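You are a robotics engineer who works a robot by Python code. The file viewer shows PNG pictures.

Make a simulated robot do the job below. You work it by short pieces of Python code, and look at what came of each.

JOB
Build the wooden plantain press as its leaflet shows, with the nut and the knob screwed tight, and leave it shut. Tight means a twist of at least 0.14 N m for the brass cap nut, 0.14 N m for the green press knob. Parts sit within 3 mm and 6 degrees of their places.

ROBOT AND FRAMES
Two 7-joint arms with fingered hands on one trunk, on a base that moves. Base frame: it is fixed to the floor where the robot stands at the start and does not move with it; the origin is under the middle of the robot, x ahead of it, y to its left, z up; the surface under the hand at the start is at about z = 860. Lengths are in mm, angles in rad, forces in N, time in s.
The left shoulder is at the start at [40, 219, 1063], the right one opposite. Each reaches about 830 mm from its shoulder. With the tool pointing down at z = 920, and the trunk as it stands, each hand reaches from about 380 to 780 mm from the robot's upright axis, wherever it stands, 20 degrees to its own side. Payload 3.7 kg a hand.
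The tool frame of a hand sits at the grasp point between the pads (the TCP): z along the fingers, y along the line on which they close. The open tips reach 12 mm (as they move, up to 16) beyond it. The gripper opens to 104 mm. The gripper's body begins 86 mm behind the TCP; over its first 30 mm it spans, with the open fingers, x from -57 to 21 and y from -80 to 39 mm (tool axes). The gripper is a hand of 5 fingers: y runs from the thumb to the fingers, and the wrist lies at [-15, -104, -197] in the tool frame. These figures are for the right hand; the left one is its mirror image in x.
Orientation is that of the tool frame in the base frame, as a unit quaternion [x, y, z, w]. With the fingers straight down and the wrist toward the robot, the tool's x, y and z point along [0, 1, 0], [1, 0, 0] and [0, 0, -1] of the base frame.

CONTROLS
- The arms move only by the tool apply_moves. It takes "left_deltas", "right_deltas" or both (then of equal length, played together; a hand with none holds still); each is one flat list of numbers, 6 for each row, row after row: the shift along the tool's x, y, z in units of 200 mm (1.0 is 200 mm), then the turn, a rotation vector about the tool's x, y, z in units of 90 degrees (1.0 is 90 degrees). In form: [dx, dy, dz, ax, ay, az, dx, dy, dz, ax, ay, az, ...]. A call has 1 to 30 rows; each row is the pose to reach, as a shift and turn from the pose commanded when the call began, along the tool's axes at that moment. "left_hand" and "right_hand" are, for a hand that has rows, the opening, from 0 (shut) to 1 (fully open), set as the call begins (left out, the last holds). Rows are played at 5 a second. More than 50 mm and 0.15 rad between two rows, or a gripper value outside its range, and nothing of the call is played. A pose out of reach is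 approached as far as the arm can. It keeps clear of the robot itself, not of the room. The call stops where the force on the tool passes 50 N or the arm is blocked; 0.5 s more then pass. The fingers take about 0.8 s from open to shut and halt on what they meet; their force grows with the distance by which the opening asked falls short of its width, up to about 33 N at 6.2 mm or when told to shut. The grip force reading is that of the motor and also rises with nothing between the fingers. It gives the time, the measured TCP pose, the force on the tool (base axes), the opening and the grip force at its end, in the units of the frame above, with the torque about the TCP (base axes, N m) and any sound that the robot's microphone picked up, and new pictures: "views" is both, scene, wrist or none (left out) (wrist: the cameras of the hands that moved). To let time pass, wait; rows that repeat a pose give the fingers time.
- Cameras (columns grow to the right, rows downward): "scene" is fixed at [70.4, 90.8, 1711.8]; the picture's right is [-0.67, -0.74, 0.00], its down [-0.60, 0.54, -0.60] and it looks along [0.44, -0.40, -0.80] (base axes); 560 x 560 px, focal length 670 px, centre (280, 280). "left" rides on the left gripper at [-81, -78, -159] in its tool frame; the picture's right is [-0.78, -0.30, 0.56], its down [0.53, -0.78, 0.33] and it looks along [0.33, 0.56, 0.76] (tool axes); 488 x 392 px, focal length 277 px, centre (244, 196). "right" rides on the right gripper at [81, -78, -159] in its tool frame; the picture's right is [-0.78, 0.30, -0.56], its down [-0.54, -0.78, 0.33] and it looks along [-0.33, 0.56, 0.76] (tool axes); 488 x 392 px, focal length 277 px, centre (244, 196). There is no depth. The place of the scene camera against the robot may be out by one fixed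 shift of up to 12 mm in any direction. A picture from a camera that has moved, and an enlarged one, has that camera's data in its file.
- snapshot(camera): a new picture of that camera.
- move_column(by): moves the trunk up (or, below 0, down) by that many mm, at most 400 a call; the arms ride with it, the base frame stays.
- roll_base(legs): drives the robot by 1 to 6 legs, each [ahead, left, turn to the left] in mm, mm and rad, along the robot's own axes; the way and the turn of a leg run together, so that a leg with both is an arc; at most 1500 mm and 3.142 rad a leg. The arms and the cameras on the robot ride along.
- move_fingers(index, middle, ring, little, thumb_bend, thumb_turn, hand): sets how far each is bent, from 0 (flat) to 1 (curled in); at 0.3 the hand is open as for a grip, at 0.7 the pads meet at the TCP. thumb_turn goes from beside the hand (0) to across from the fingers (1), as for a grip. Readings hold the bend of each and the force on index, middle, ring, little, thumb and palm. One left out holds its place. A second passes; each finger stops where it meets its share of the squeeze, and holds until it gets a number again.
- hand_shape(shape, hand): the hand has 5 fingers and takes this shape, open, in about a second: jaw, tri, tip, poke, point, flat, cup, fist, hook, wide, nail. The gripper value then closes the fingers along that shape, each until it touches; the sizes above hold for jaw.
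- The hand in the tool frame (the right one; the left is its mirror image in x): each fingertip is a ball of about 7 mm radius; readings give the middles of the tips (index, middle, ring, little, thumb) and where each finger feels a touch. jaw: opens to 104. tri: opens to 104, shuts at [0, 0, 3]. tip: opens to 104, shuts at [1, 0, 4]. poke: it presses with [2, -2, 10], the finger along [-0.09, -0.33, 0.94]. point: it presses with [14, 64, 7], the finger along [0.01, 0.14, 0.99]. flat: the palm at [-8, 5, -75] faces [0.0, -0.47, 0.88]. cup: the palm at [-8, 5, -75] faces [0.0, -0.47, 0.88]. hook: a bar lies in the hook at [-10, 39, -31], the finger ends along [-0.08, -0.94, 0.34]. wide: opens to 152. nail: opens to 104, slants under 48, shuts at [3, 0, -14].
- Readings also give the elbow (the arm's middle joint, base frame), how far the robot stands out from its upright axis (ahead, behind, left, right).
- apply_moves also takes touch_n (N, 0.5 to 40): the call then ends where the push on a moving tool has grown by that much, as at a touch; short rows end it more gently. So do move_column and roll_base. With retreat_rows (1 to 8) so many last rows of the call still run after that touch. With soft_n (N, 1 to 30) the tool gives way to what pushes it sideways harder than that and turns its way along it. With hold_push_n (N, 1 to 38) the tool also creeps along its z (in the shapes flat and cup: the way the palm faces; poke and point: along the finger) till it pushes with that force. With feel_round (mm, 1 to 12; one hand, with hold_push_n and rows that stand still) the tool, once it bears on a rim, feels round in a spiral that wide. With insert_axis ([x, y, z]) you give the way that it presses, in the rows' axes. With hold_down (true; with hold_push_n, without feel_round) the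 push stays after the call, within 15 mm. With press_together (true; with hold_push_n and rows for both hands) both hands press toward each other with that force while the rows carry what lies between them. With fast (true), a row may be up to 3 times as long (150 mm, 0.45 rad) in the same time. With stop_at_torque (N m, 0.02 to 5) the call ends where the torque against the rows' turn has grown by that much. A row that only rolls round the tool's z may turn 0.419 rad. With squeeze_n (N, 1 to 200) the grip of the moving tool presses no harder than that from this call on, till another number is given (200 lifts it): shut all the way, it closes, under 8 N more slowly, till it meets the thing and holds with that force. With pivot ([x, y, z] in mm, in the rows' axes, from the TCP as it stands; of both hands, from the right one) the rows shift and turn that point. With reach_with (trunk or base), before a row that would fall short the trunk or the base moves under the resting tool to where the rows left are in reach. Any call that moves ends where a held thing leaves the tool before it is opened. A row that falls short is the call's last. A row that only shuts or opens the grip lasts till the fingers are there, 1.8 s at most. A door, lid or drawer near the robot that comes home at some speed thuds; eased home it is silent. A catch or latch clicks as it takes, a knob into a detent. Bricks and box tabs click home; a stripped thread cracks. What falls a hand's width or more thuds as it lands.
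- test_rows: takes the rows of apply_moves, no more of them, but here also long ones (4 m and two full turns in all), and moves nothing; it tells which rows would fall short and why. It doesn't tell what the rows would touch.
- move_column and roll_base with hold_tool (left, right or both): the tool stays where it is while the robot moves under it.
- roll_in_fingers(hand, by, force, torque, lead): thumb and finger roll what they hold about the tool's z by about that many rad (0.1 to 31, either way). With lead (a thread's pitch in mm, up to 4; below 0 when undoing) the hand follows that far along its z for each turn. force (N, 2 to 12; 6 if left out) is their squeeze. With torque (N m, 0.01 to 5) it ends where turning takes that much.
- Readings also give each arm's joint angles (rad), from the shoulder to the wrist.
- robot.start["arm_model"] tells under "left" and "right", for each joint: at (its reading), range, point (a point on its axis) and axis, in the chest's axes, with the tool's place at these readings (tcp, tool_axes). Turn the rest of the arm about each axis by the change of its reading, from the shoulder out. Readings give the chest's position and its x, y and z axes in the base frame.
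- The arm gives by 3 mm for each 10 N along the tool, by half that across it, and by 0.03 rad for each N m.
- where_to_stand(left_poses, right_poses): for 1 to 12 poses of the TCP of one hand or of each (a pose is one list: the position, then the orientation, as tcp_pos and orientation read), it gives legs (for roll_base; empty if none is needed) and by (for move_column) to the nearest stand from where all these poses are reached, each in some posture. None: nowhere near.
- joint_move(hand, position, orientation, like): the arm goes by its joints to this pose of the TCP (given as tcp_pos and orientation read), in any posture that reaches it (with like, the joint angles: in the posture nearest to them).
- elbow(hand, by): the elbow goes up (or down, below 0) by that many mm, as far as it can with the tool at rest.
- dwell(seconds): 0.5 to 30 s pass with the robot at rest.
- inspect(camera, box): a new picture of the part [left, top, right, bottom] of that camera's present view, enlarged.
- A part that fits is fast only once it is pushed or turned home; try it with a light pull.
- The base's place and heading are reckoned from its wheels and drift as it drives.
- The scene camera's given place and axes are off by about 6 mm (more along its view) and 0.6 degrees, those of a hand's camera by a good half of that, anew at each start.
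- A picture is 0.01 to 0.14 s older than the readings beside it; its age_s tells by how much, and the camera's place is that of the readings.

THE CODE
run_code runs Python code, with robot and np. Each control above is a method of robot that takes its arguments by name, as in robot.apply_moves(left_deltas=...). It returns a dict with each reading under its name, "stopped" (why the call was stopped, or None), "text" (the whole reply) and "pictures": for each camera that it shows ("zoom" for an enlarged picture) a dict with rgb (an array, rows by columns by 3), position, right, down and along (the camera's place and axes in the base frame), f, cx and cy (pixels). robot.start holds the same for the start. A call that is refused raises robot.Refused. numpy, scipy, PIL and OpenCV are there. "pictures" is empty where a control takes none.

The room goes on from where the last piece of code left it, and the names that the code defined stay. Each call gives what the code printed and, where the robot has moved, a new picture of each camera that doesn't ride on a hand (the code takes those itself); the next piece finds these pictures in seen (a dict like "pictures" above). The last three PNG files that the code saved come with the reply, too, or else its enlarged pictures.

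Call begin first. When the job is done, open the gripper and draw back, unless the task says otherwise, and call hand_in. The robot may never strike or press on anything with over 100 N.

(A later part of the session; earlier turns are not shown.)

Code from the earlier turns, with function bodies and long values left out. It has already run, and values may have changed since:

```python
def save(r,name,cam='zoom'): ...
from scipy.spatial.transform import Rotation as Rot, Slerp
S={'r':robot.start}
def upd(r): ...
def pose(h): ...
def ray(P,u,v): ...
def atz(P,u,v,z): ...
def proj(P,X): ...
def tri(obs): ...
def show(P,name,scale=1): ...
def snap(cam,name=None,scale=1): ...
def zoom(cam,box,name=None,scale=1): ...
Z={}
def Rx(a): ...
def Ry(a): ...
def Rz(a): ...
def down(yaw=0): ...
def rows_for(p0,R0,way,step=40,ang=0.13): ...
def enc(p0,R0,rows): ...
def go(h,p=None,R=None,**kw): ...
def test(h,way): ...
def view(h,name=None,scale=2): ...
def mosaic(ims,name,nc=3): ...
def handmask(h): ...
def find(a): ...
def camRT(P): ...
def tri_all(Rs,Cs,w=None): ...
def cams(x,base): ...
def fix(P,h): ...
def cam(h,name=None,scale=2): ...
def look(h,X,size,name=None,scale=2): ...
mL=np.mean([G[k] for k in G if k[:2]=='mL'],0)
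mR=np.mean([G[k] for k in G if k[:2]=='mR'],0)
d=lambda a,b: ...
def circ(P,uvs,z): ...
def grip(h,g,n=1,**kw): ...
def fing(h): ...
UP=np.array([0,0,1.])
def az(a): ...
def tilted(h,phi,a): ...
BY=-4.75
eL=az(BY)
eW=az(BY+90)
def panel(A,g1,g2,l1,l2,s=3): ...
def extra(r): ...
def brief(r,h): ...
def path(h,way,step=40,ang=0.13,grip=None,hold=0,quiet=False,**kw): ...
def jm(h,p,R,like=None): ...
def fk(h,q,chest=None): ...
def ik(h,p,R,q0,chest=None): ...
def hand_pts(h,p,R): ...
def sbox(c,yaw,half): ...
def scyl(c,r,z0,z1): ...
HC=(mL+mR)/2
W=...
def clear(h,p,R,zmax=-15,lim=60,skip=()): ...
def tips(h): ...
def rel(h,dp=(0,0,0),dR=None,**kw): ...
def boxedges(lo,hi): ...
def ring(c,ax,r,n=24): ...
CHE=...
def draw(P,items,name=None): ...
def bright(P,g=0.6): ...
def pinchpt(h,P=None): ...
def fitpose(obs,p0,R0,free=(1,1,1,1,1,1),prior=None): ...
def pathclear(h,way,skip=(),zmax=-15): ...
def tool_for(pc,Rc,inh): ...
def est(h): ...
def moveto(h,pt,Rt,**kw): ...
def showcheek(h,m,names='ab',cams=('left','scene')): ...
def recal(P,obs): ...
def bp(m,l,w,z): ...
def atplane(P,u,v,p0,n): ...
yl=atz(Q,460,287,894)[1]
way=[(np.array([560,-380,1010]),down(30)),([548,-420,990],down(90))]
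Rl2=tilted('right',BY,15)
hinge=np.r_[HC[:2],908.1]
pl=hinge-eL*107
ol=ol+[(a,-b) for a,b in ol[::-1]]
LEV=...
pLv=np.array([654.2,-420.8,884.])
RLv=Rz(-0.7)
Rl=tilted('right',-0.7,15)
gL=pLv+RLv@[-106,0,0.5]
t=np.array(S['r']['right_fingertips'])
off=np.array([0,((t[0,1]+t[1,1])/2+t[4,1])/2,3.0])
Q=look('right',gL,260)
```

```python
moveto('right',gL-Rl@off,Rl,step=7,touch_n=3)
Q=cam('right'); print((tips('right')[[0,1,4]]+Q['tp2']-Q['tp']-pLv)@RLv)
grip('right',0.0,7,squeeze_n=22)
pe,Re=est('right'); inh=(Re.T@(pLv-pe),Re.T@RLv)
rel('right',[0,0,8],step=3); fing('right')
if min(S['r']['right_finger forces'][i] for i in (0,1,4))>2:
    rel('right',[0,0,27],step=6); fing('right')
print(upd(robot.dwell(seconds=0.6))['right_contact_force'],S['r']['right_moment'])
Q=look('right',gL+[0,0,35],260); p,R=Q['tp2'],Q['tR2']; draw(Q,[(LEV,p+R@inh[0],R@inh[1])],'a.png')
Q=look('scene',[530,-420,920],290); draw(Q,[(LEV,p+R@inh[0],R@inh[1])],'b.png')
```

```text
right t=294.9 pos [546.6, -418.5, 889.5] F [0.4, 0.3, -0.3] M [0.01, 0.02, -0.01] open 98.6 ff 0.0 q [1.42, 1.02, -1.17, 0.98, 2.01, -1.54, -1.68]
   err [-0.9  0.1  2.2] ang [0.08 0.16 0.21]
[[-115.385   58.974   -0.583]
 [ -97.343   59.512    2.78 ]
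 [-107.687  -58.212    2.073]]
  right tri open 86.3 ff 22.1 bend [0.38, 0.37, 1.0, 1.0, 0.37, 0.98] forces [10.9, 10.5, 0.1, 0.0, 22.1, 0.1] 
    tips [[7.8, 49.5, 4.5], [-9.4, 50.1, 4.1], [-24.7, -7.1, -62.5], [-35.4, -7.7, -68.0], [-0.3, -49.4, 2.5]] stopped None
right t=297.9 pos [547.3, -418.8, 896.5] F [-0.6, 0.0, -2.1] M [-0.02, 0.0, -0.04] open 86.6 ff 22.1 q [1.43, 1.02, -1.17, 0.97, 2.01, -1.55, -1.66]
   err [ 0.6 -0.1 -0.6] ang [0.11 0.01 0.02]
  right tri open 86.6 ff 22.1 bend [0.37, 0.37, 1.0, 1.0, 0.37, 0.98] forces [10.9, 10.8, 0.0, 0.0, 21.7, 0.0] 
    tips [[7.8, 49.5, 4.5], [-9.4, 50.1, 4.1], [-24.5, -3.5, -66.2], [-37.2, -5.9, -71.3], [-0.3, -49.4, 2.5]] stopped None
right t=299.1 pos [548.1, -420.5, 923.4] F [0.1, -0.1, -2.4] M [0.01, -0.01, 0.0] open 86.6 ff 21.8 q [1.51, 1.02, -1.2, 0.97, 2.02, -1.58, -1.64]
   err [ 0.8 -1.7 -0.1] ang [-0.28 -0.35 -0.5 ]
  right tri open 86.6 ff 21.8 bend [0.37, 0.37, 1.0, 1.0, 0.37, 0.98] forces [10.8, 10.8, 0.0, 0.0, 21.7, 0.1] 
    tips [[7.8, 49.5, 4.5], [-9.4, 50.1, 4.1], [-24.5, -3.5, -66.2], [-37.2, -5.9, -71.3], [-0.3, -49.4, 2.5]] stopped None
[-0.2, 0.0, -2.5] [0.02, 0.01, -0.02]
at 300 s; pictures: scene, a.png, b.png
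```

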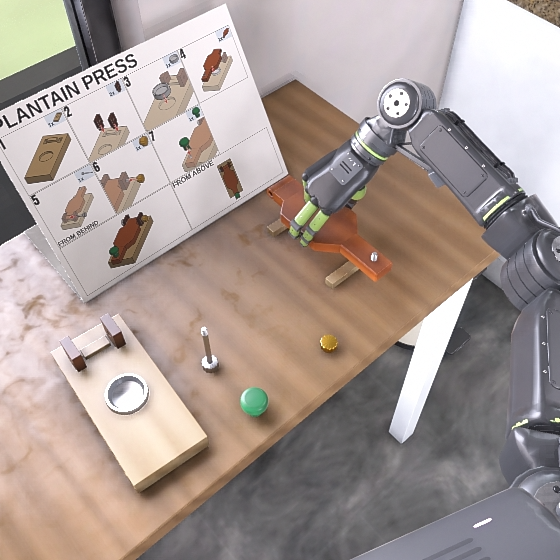

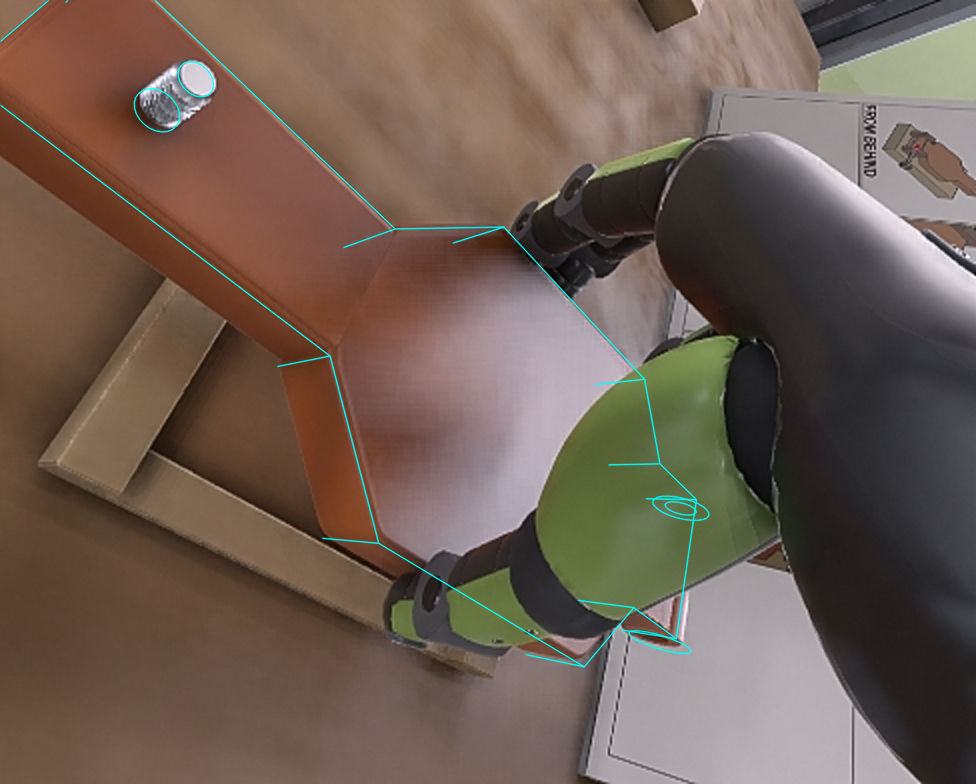

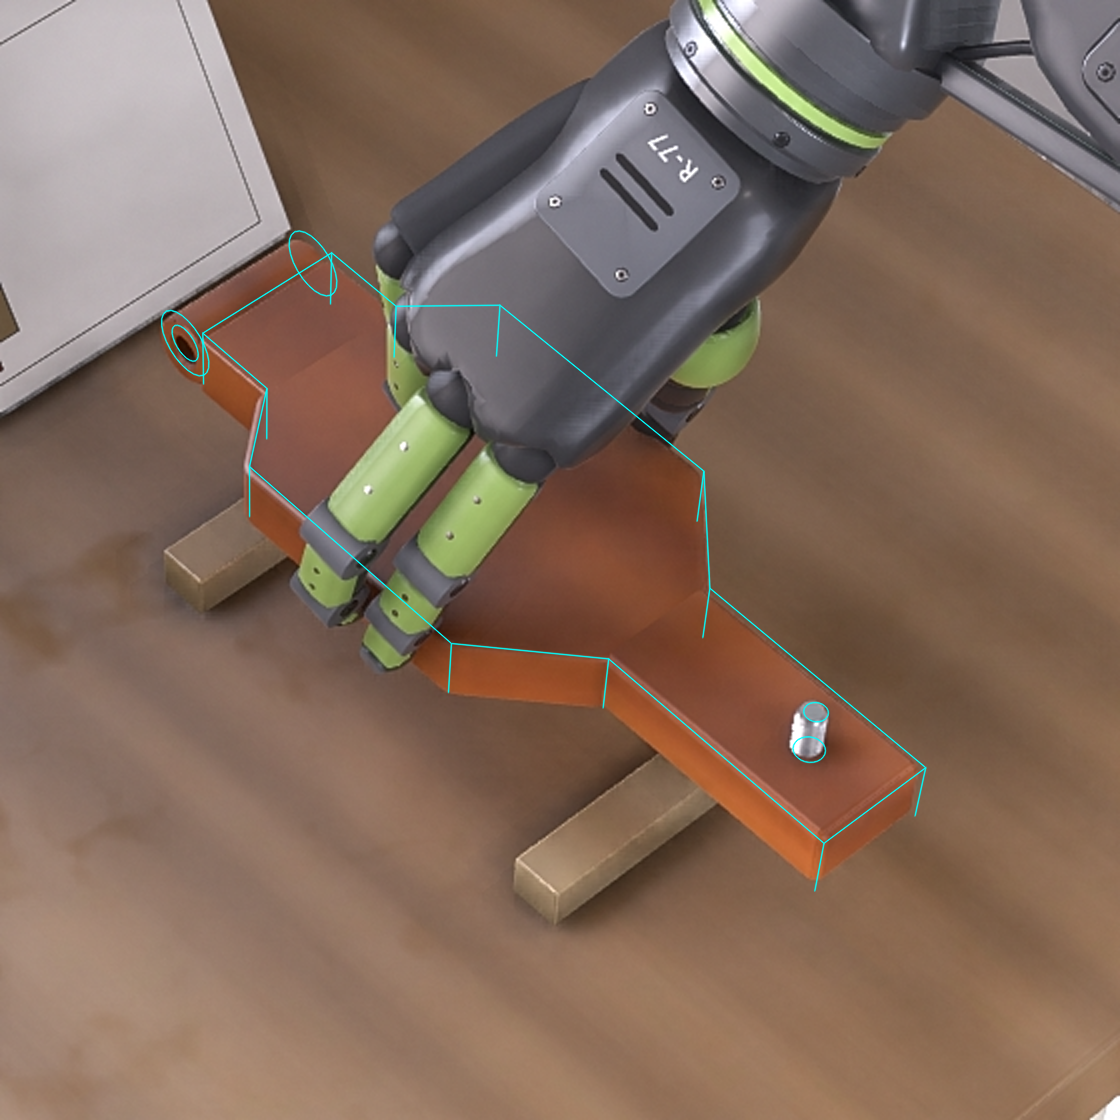

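```python
W.pop('lever');W.pop('stud'); W['cradle']=sbox([555,-420,867],0,[80,52,7])
RLt=Rz(BY)
pt,Rt=tool_for(hinge+[0,0,45],RLt,inh)
way=[(np.array([540,-420,1040]),pose('right')[1]),([510,-200,1050],Rt),(pt+[0,0,90],Rt),(pt,Rt)]
test('right',way); pathclear('right',way)
go('left',[640,150,1010],down(-25))
path('right',way[:3],step=25); moveto('right',pt,Rt,step=15,hold=1); fing('right')
Qs=[look(c,hinge+[-15,0,30],150) for c in ('right','left','scene')]
p,R=Qs[0]['tp2'],Qs[0]['tR2']; pLv,RLv=p+R@inh[0],R@inh[1]; print(pLv,hinge)
Rch=np.array([-UP,eL,-eW]).T
CH2=[(CHE[:12]+CHE[24:],np.r_[m[:2],908.2],Rch,(255,0,0)) for m in (mL,mR)]
for Q,n in zip(Qs[1:],'ab'): draw(Q,[(LEV,pLv,RLv)]+CH2,n+'.png')
```

```text
every row is in reach
right fingertips at the last pose, as now bent (base frame): [[500.0, 29.0, 953.0], [516.0, 29.0, 957.0], [510.0, -25.0, 1029.0], [520.0, -27.0, 1037.0], [499.0, -70.0, 956.0]]
  pathclear {}
left t=301.4 pos [638.6, 150.7, 1011.2] F [0.2, 0.5, -1.1] M [-0.01, 0.01, -0.02] open 66.2 ff 0.0 q [1.99, 0.53, -1.81, 1.18, 1.78, -1.05, 0.22]
   err [-1.4  0.7  1.2] ang [0.   0.   0.09]
right t=306.9 pos [503.1, -19.5, 1048.8] F [-0.8, 0.4, -2.6] M [-0.02, 0.0, 0.01] open 85.0 ff 22.0 q [1.8, 0.5, -1.29, 1.54, 1.8, -1.27, -0.46]
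   err [-0.6  2.1  1.1] ang [ 0.03 -0.03  0.2 ]
right t=308.7 pos [504.1, -21.8, 955.2] F [-1.0, -0.1, -1.1] M [0.0, -0.01, 0.0] open 86.1 ff 22.0 q [1.65, 0.56, -1.37, 1.68, 1.68, -1.12, -0.44]
   err [ 0.7 -0.3 -2.2] ang [ 0.02  0.1  -0.21]
  right tri open 86.1 ff 22.0 bend [0.38, 0.38, 1.0, 1.0, 0.38, 0.99] forces [9.9, 10.1, 0.1, 0.1, 20.2, 0.0] 
    tips [[8.3, 47.9, 5.0], [-8.4, 48.8, 3.9], [-24.5, -3.5, -66.2], [-37.2, -5.9, -71.3], [-1.0, -50.3, 2.8]] stopped None
[610.085 -31.498 950.404] [610.19  -30.711 908.1  ]
at 309 s; pictures: scene, a.png, b.png
```

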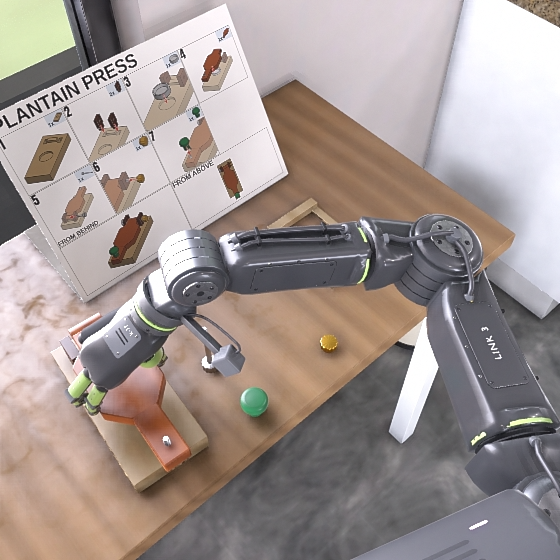

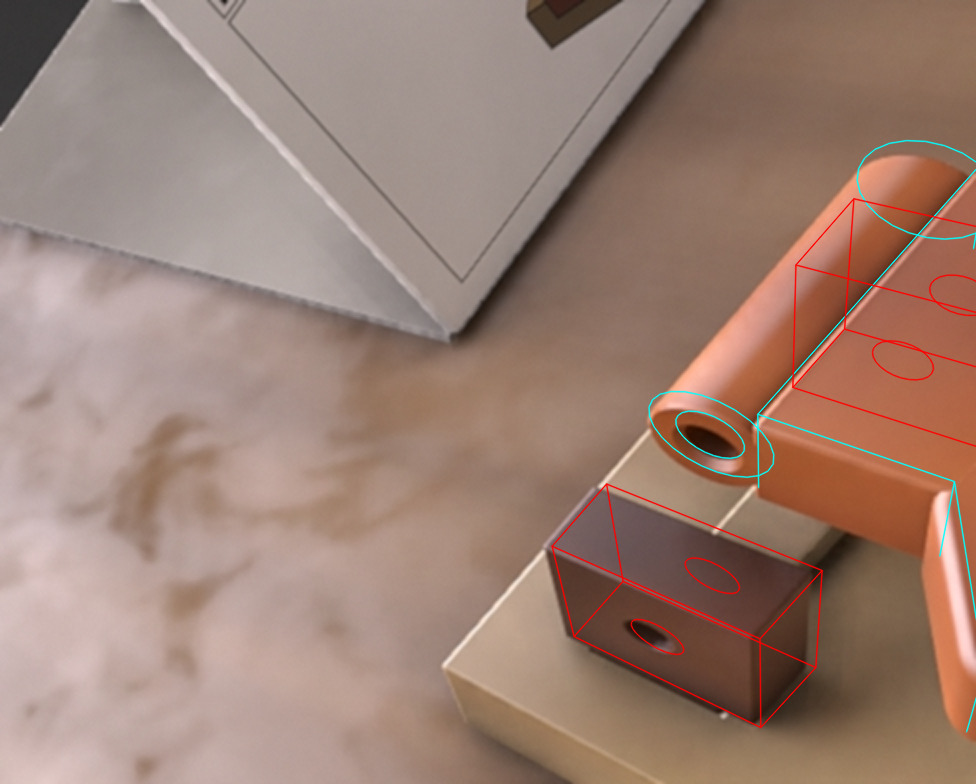

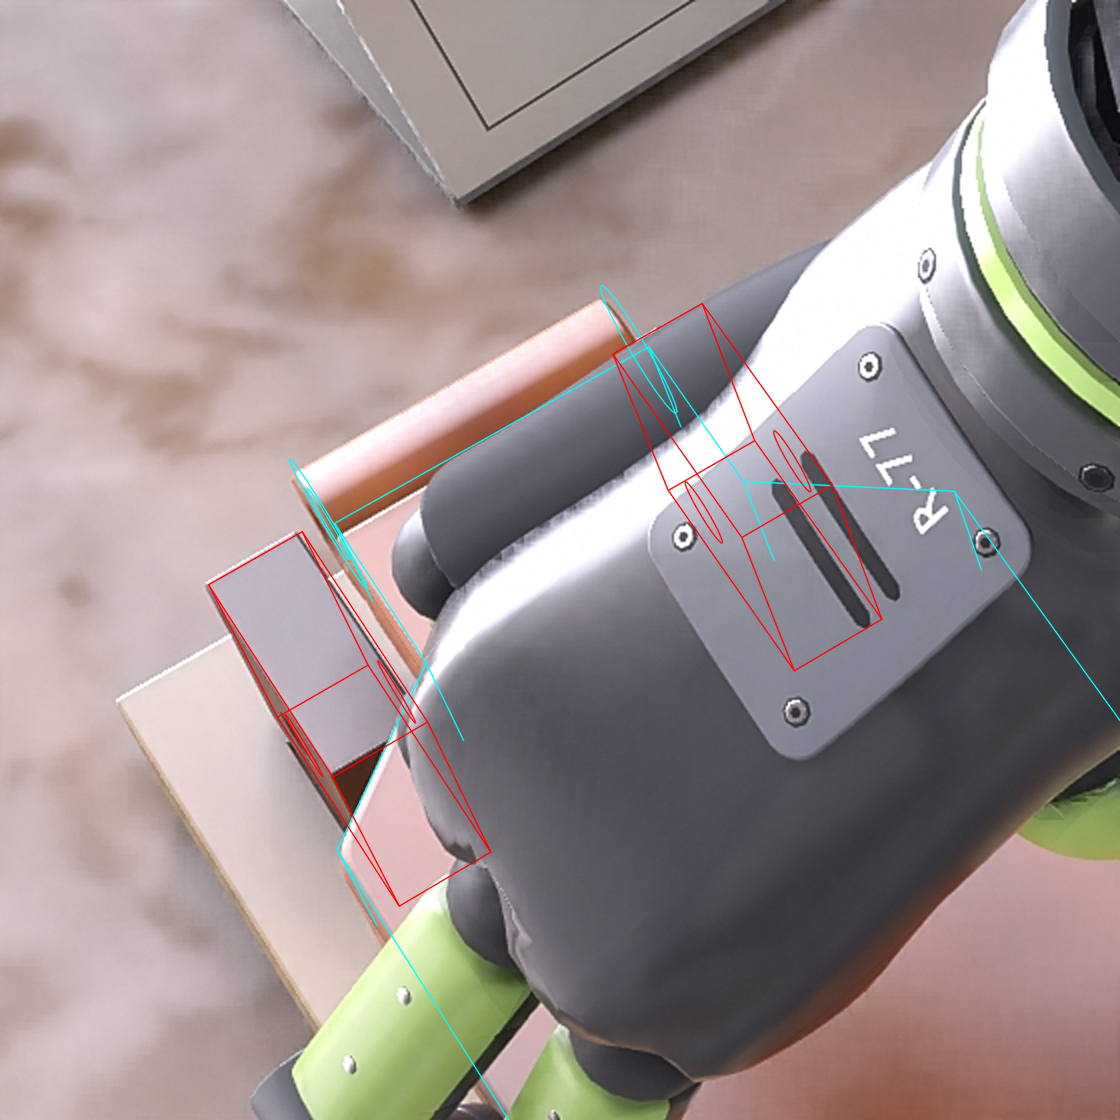

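```python
go('left',[670,110,1000],down(-55))
L_=look('left',hinge+[-25,0,25],150); R_=look('right',hinge+[-160,0,50],230); S_=look('scene',hinge+[-110,0,40],300)
for Q,n in zip((L_,R_,S_),'abc'): show(bright(Q,.8),n+'.png')
```

```text
left t=310.3 pos [670.0, 110.4, 999.5] F [0.9, -0.8, 0.6] M [-0.01, 0.01, 0.01] open 66.2 ff 0.1 q [1.81, 0.24, -1.58, 0.56, 2.04, -1.27, -0.66]
   err [ 0.   0.4 -0.5] ang [ 0.03 -0.11 -0.56]
at 310 s; pictures: scene, a.png, b.png, c.png
```

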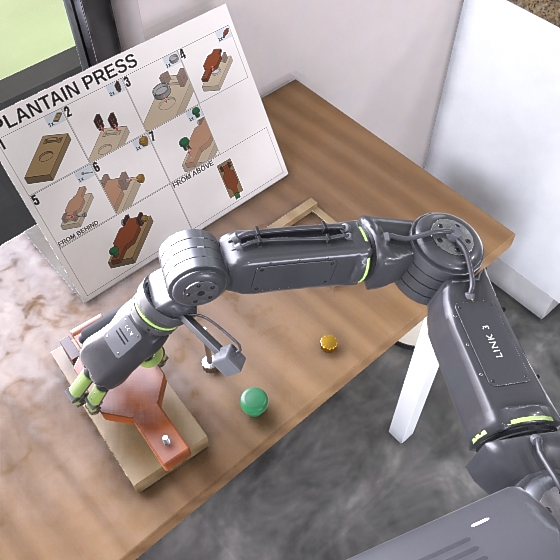

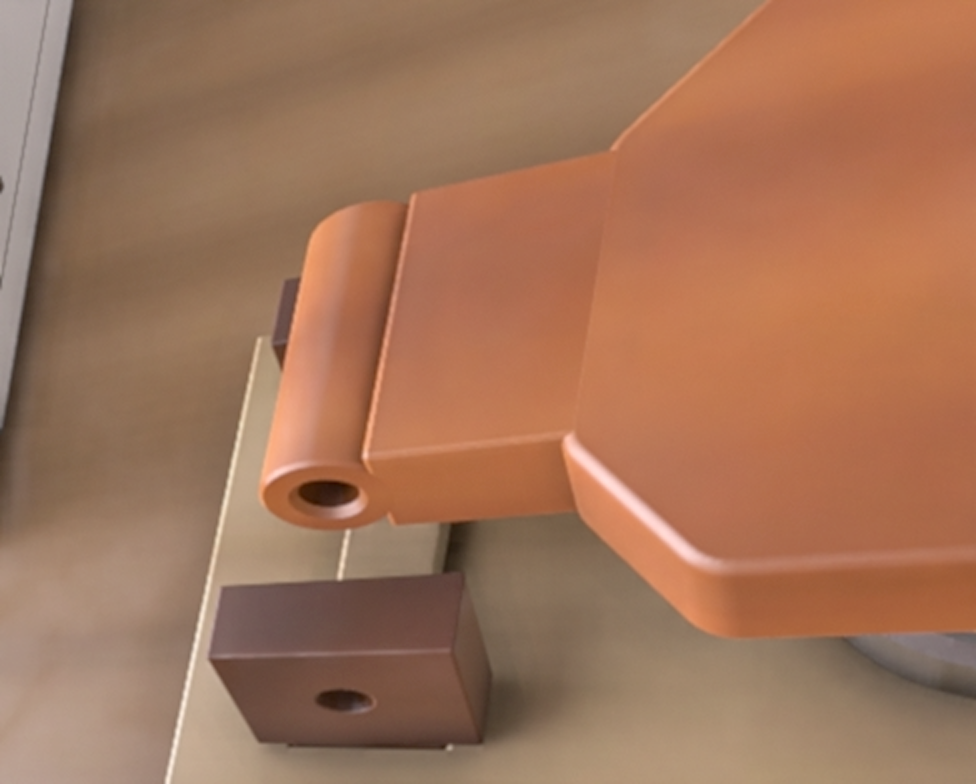

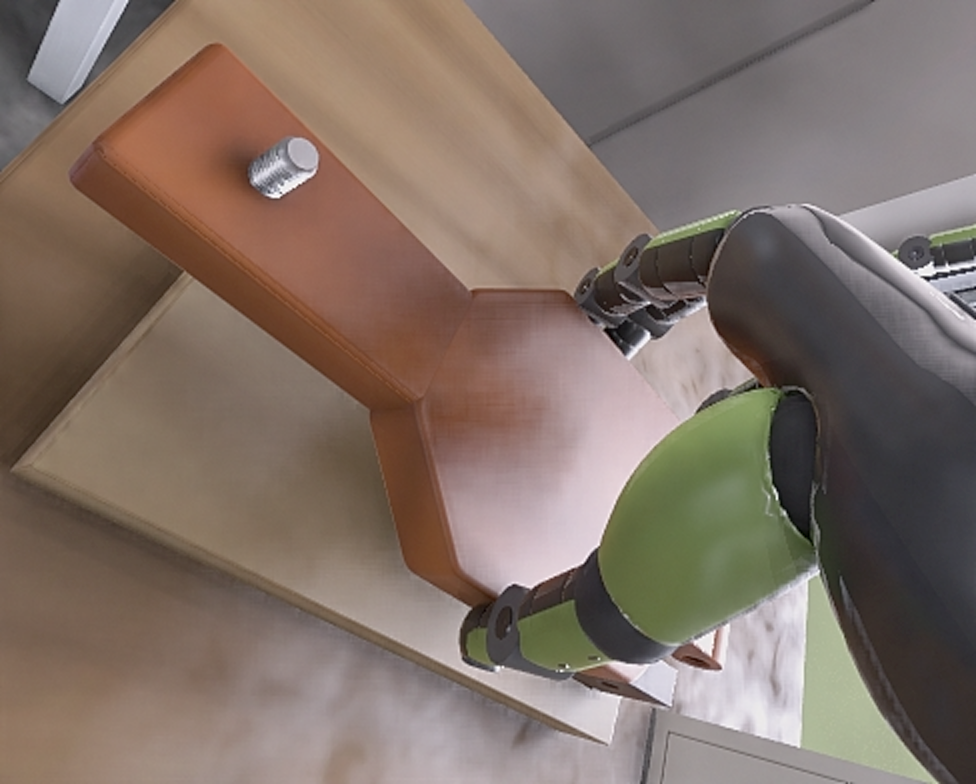

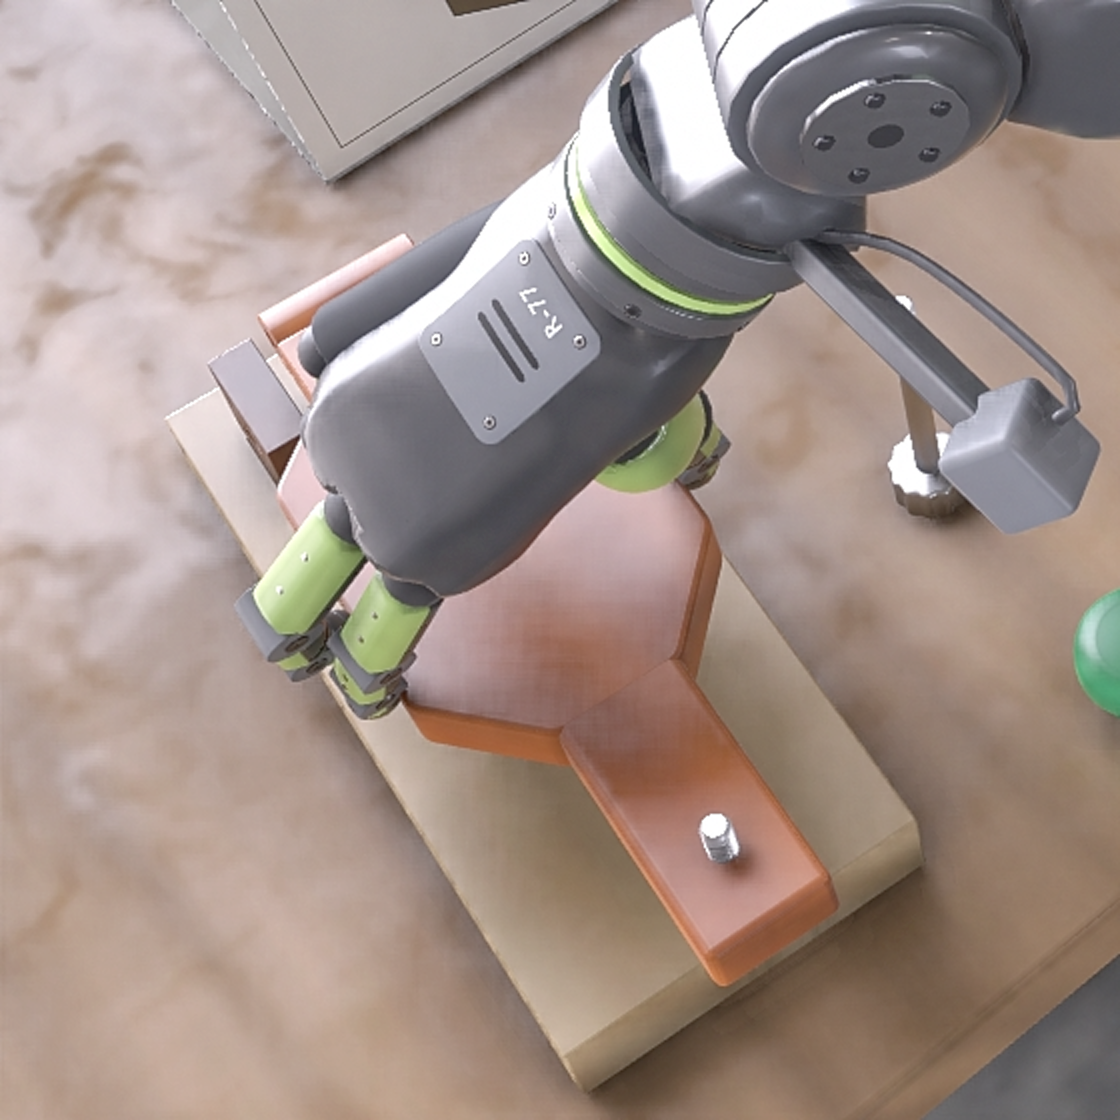

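```python
L_=recal(L_,[(bp(mL,18.7,7,925.9),(208,658)),(bp(mL,-18.7,7,925.9),(451,651)),(bp(mL,18.7,-7,925.9),(223,587)),(bp(mL,-18.7,-7,925.9),(462,573)),(bp(mL,0,7,908.2),(345,701)),(bp(mL,-18.7,7,890),(482,744)),(bp(mL,18.7,7,890),(258,742)),(bp(mR,18.7,-7,925.9),(286,280)),(bp(mR,18.7,7,925.9),(271,340))])
ob=[(L_,(0,23,0),(328,496)),(L_,(-7.6,23,10),(365,461)),(L_,(-7.6,-23,10),(414,194)),(L_,(-34,23,10),(567,437)),(L_,(-34,-23,10),(613,150)),(L_,(-7.6,23,-10),(394,525)),
(R_,(-213.3,0,25),(301,155)),(R_,(0,-23,0),(695,658)),(R_,(-160,-17.5,-10),(370,410)),
(S_,(-213.3,0,25),(714,826)),(S_,(-160,17.5,10),(560,736)),(S_,(-160,-17.5,10),(680,659))]
pLv,RLv=fitpose(ob,pLv,RLv); print((pLv-hinge)@Rz(BY),np.degrees(Rot.from_matrix(Rz(BY).T@RLv).as_rotvec()))
p,R=R_['tp2'],R_['tR2']; inh=(R.T@(pLv-p),R.T@RLv)
pt,Rt=tool_for(hinge+[0,0,31],RLt,inh)
moveto('right',pt,Rt,step=5,touch_n=3)
L_=look('left',hinge+[-15,0,20],120); S_=look('scene',hinge+[0,0,20],120); R_=cam('right')
p,R=R_['tp2'],R_['tR2']; pLv,RLv=p+R@inh[0],R@inh[1]; print((pLv-hinge)@Rz(BY))
for Q,n in zip((L_,S_),'ab'): draw(bright(Q,.8),[(LEV,hinge+[0,0,31],RLt)]+CH2,n+'.png')
```

```text
recal [-0.28 -0.24  0.61] rms 0.40199999999999997
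  fit rms mm 0.56 p [608.26 -31.78 945.77] d [-1.83 -0.28 -4.64] drot [ 0.09  2.27 -0.08]
[-1.839 -1.223 37.669] [-0.116  2.347 -0.308]
right t=311.4 pos [505.1, -23.1, 944.7] F [-0.8, 0.2, -2.1] M [0.0, 0.01, 0.01] open 86.3 ff 21.9 q [1.62, 0.58, -1.38, 1.72, 1.62, -1.08, -0.44]
   err [-0.3 -1.6 -0. ] ang [-0.09  0.38  0.25]
[-0.201 -1.249 30.308]
at 311 s; pictures: scene, a.png, b.png
```

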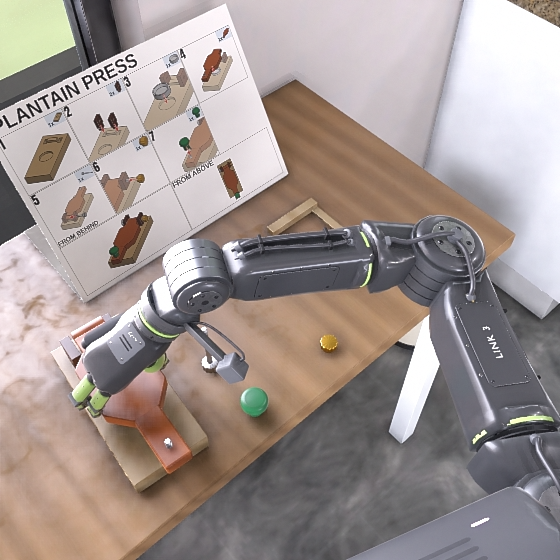

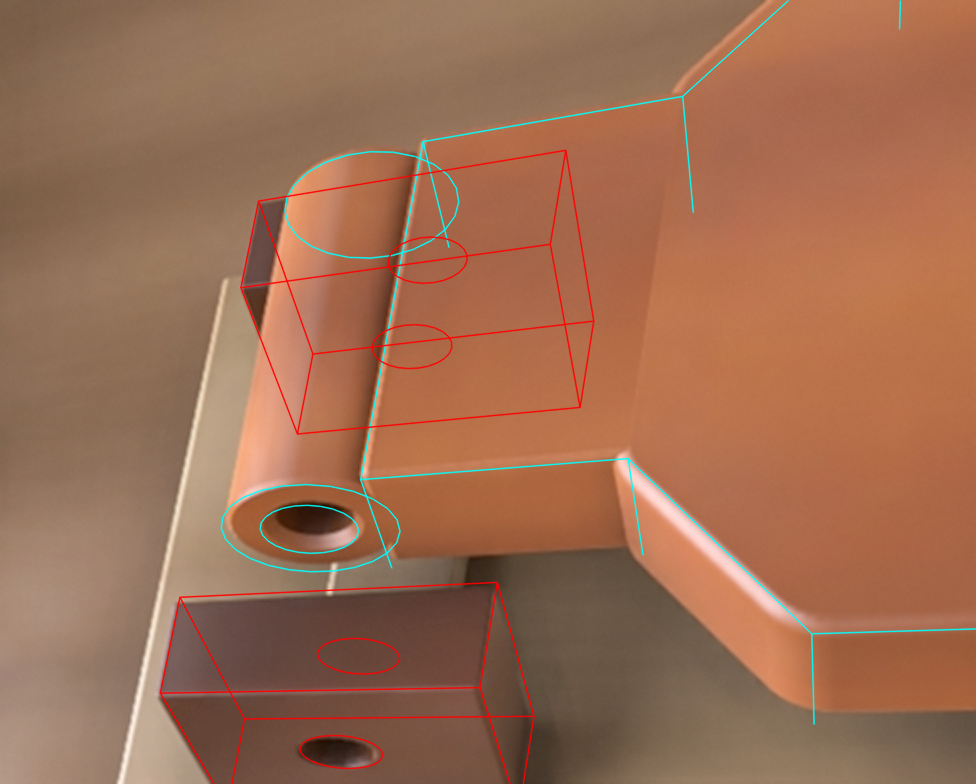

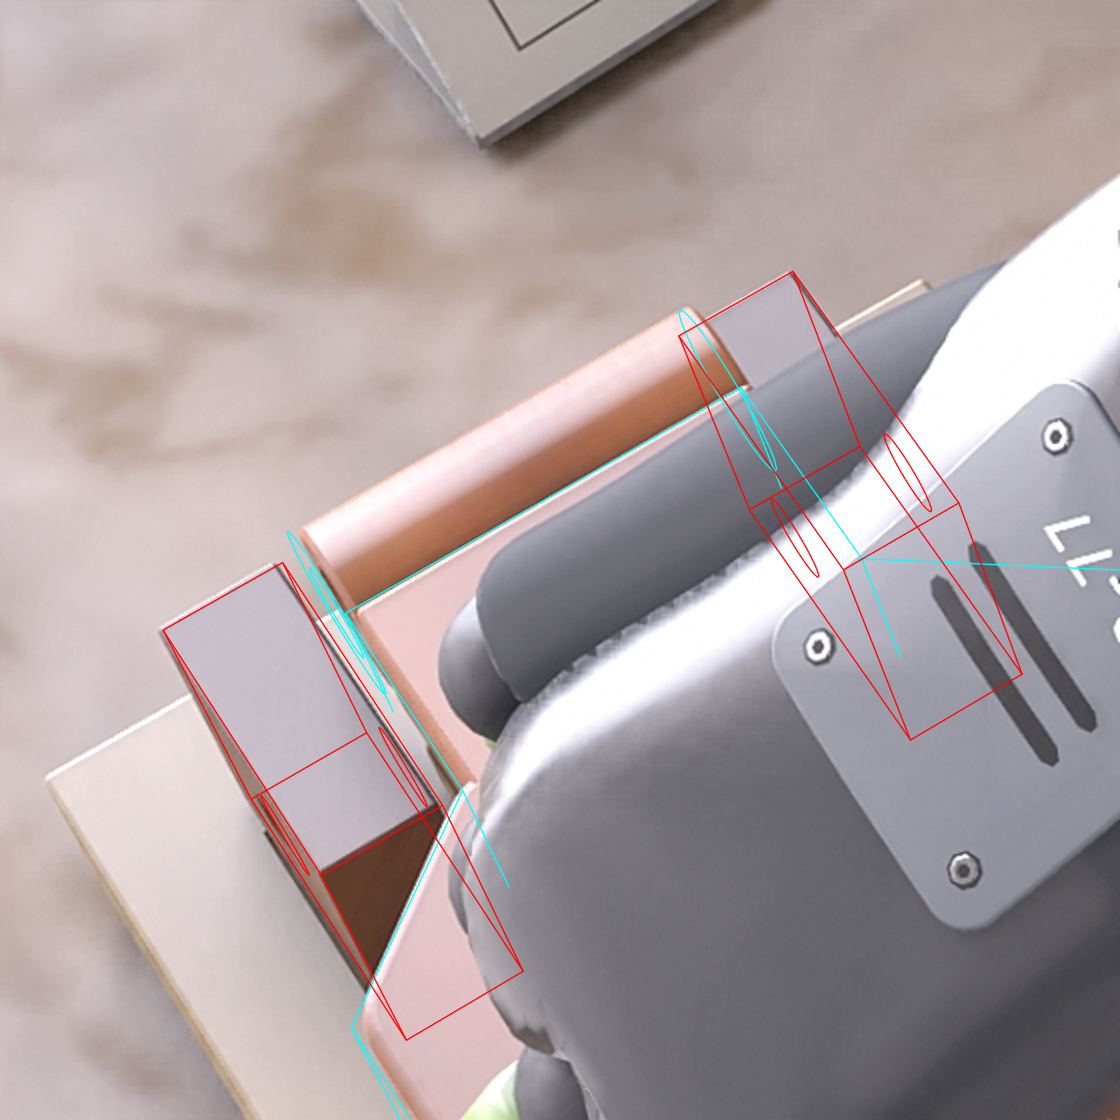

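```python
p,R=pose('right'); d0=eW*1.4
path('right',[(p+d0,R),(p+d0,R),(p+d0+[0,0,-16],R)],step=2,touch_n=2.5)
L_=look('left',hinge+[-15,0,15],120); S_=look('scene',hinge+[0,0,10],120); R_=cam('right')
p,R=R_['tp2'],R_['tR2']; pLv,RLv=p+R@inh[0],R@inh[1]; print((pLv-hinge)@Rz(BY))
for Q,n in zip((L_,S_),'ab'): draw(bright(Q,.8),[(LEV,hinge+[0,0,pLv[2]-hinge[2]],RLt)]+CH2,n+'.png')
```

```text
right t=313.7 pos [504.4, -21.1, 930.6] F [0.7, 1.2, -1.8] M [0.01, -0.01, 0.02] open 86.5 ff 21.8 q [1.59, 0.58, -1.39, 1.73, 1.6, -1.06, -0.44]
   err [-0.8  0.6  1.9] ang [0. 0. 0.]
[-0.271  0.702 16.314]
at 314 s; pictures: scene, a.png, b.png
```

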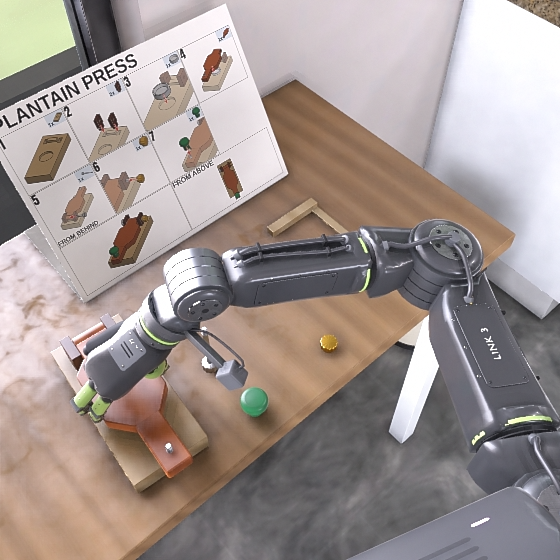

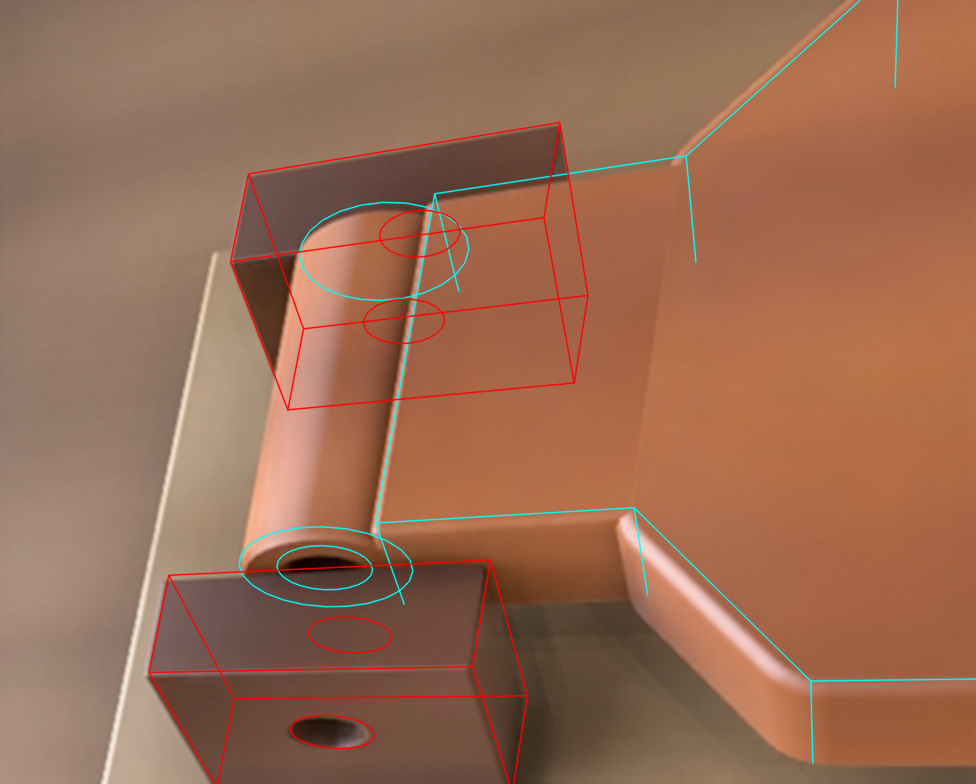

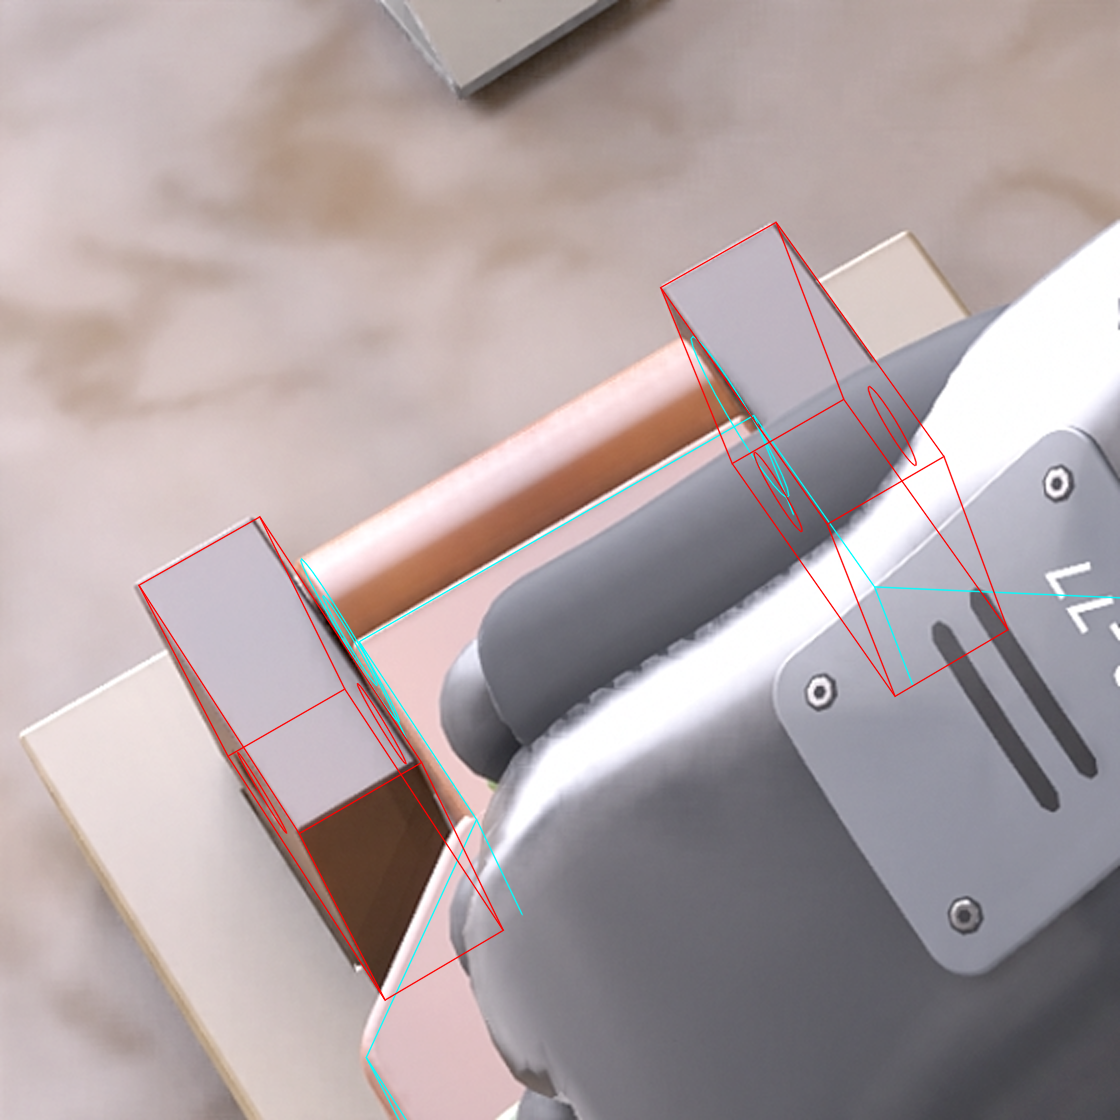

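```python
rel('right',np.array([0,0,-20])-0.2*eW,step=1.5,touch_n=3.5)
print(upd(robot.dwell(seconds=0.6))['right_contact_force'],S['r']['right_moment'])
L_=look('left',hinge+[-15,0,5],120); S_=look('scene',hinge+[0,0,5],120); R_=look('right',hinge+[-160,0,10],230)
p,R=R_['tp2'],R_['tR2']; pLv,RLv=p+R@inh[0],R@inh[1]; print((pLv-hinge)@Rz(BY))
for Q,n in zip((L_,S_,R_),'abc'): draw(bright(Q,.8),[(LEV,hinge,RLt)]+CH2,n+'.png')
```

```text
right t=317.1 pos [503.2, -22.0, 913.4] F [-0.8, -0.1, -1.1] M [0.05, -0.02, 0.03] open 86.3 ff 22.0 q [1.56, 0.59, -1.4, 1.74, 1.56, -1.03, -0.43]
   !! stopped in row 14 (right hand): the force on the tool changed by as much as was asked; the commanded pose now lies on the row's line, as far along as the tool got
   err [-1.2 -0.7  2.8] ang [ 0.11 -0.12  0.02]
[-0.9, -0.5, 0.4] [0.05, -0.03, 0.0]
[-1.577  0.215 -1.259]
at 318 s; pictures: scene, a.png, b.png, c.png
```

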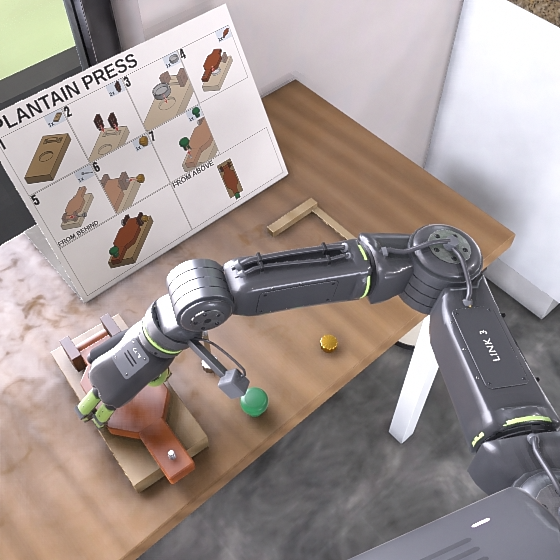

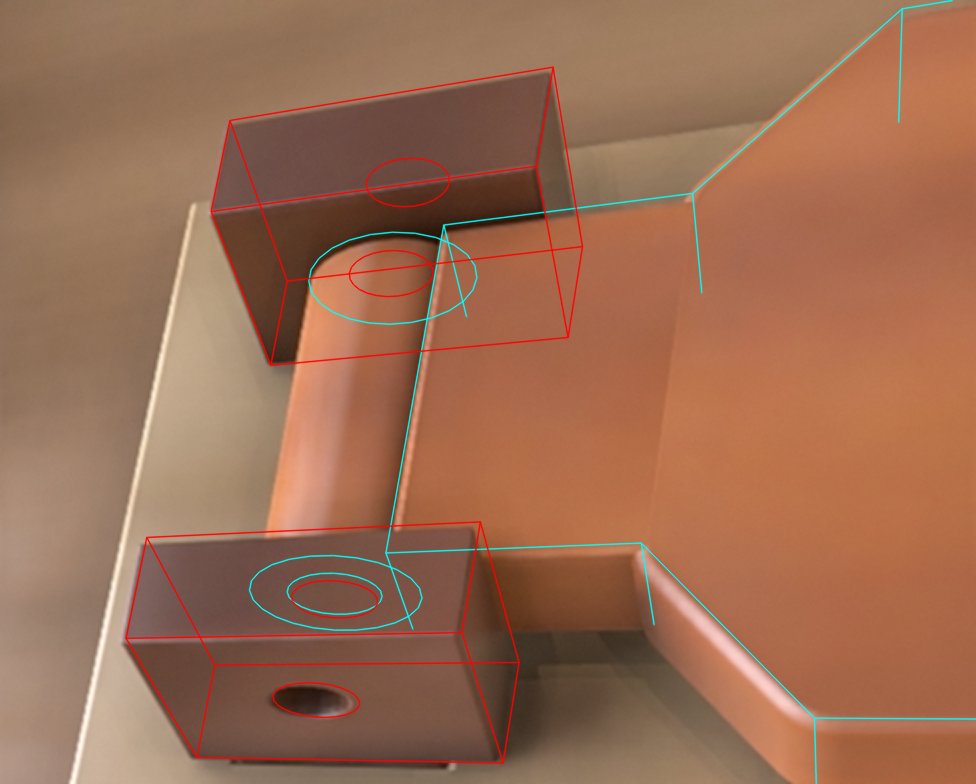

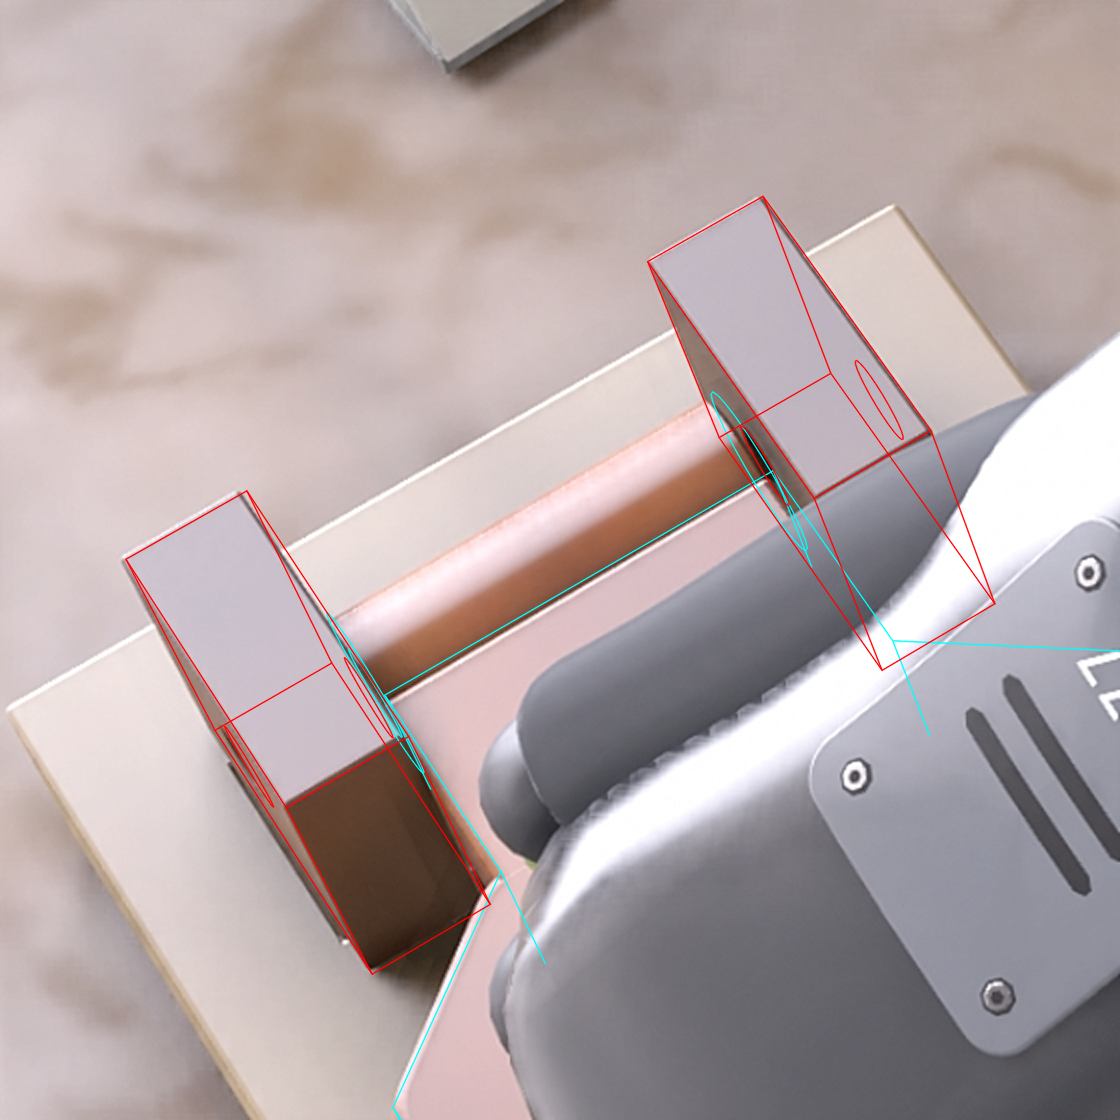

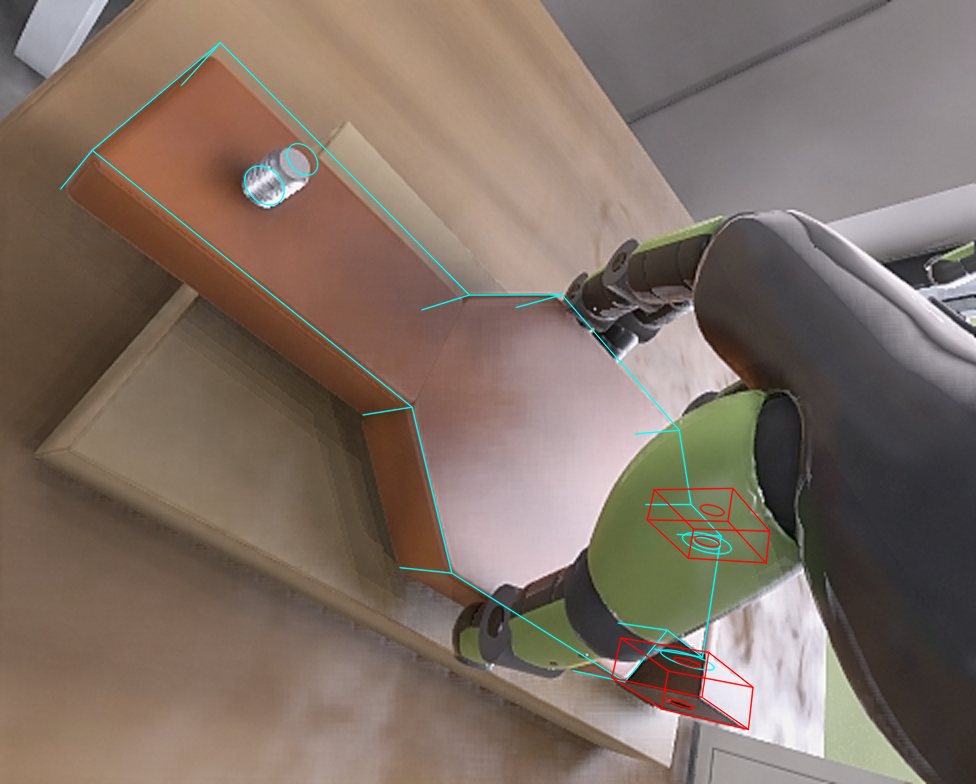

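```python
p,R=pose('right')
path('right',[(p+[0,0,1.0],R),(p+[0,0,1.0]+1.0*eL,R),(p+[0,0,0.2]+1.0*eL,R)],step=1.5,hold=2)
L_=look('left',hinge+[-5,0,5],90); S_=look('scene',hinge+[0,0,5],100)
for Q,n in zip((L_,S_),'abc'): draw(bright(Q,.8),[(LEV,hinge,RLt)]+CH2,n+'.png')
```

```text
right t=318.8 pos [505.4, -21.7, 913.8] F [-0.4, 0.4, -2.1] M [0.04, -0.01, 0.04] open 86.5 ff 21.9 q [1.56, 0.59, -1.4, 1.74, 1.57, -1.03, -0.44]
   err [0.9 0.1 0.2] ang [-0.11  0.   -0.02]
at 319 s; pictures: scene, a.png, b.png
```

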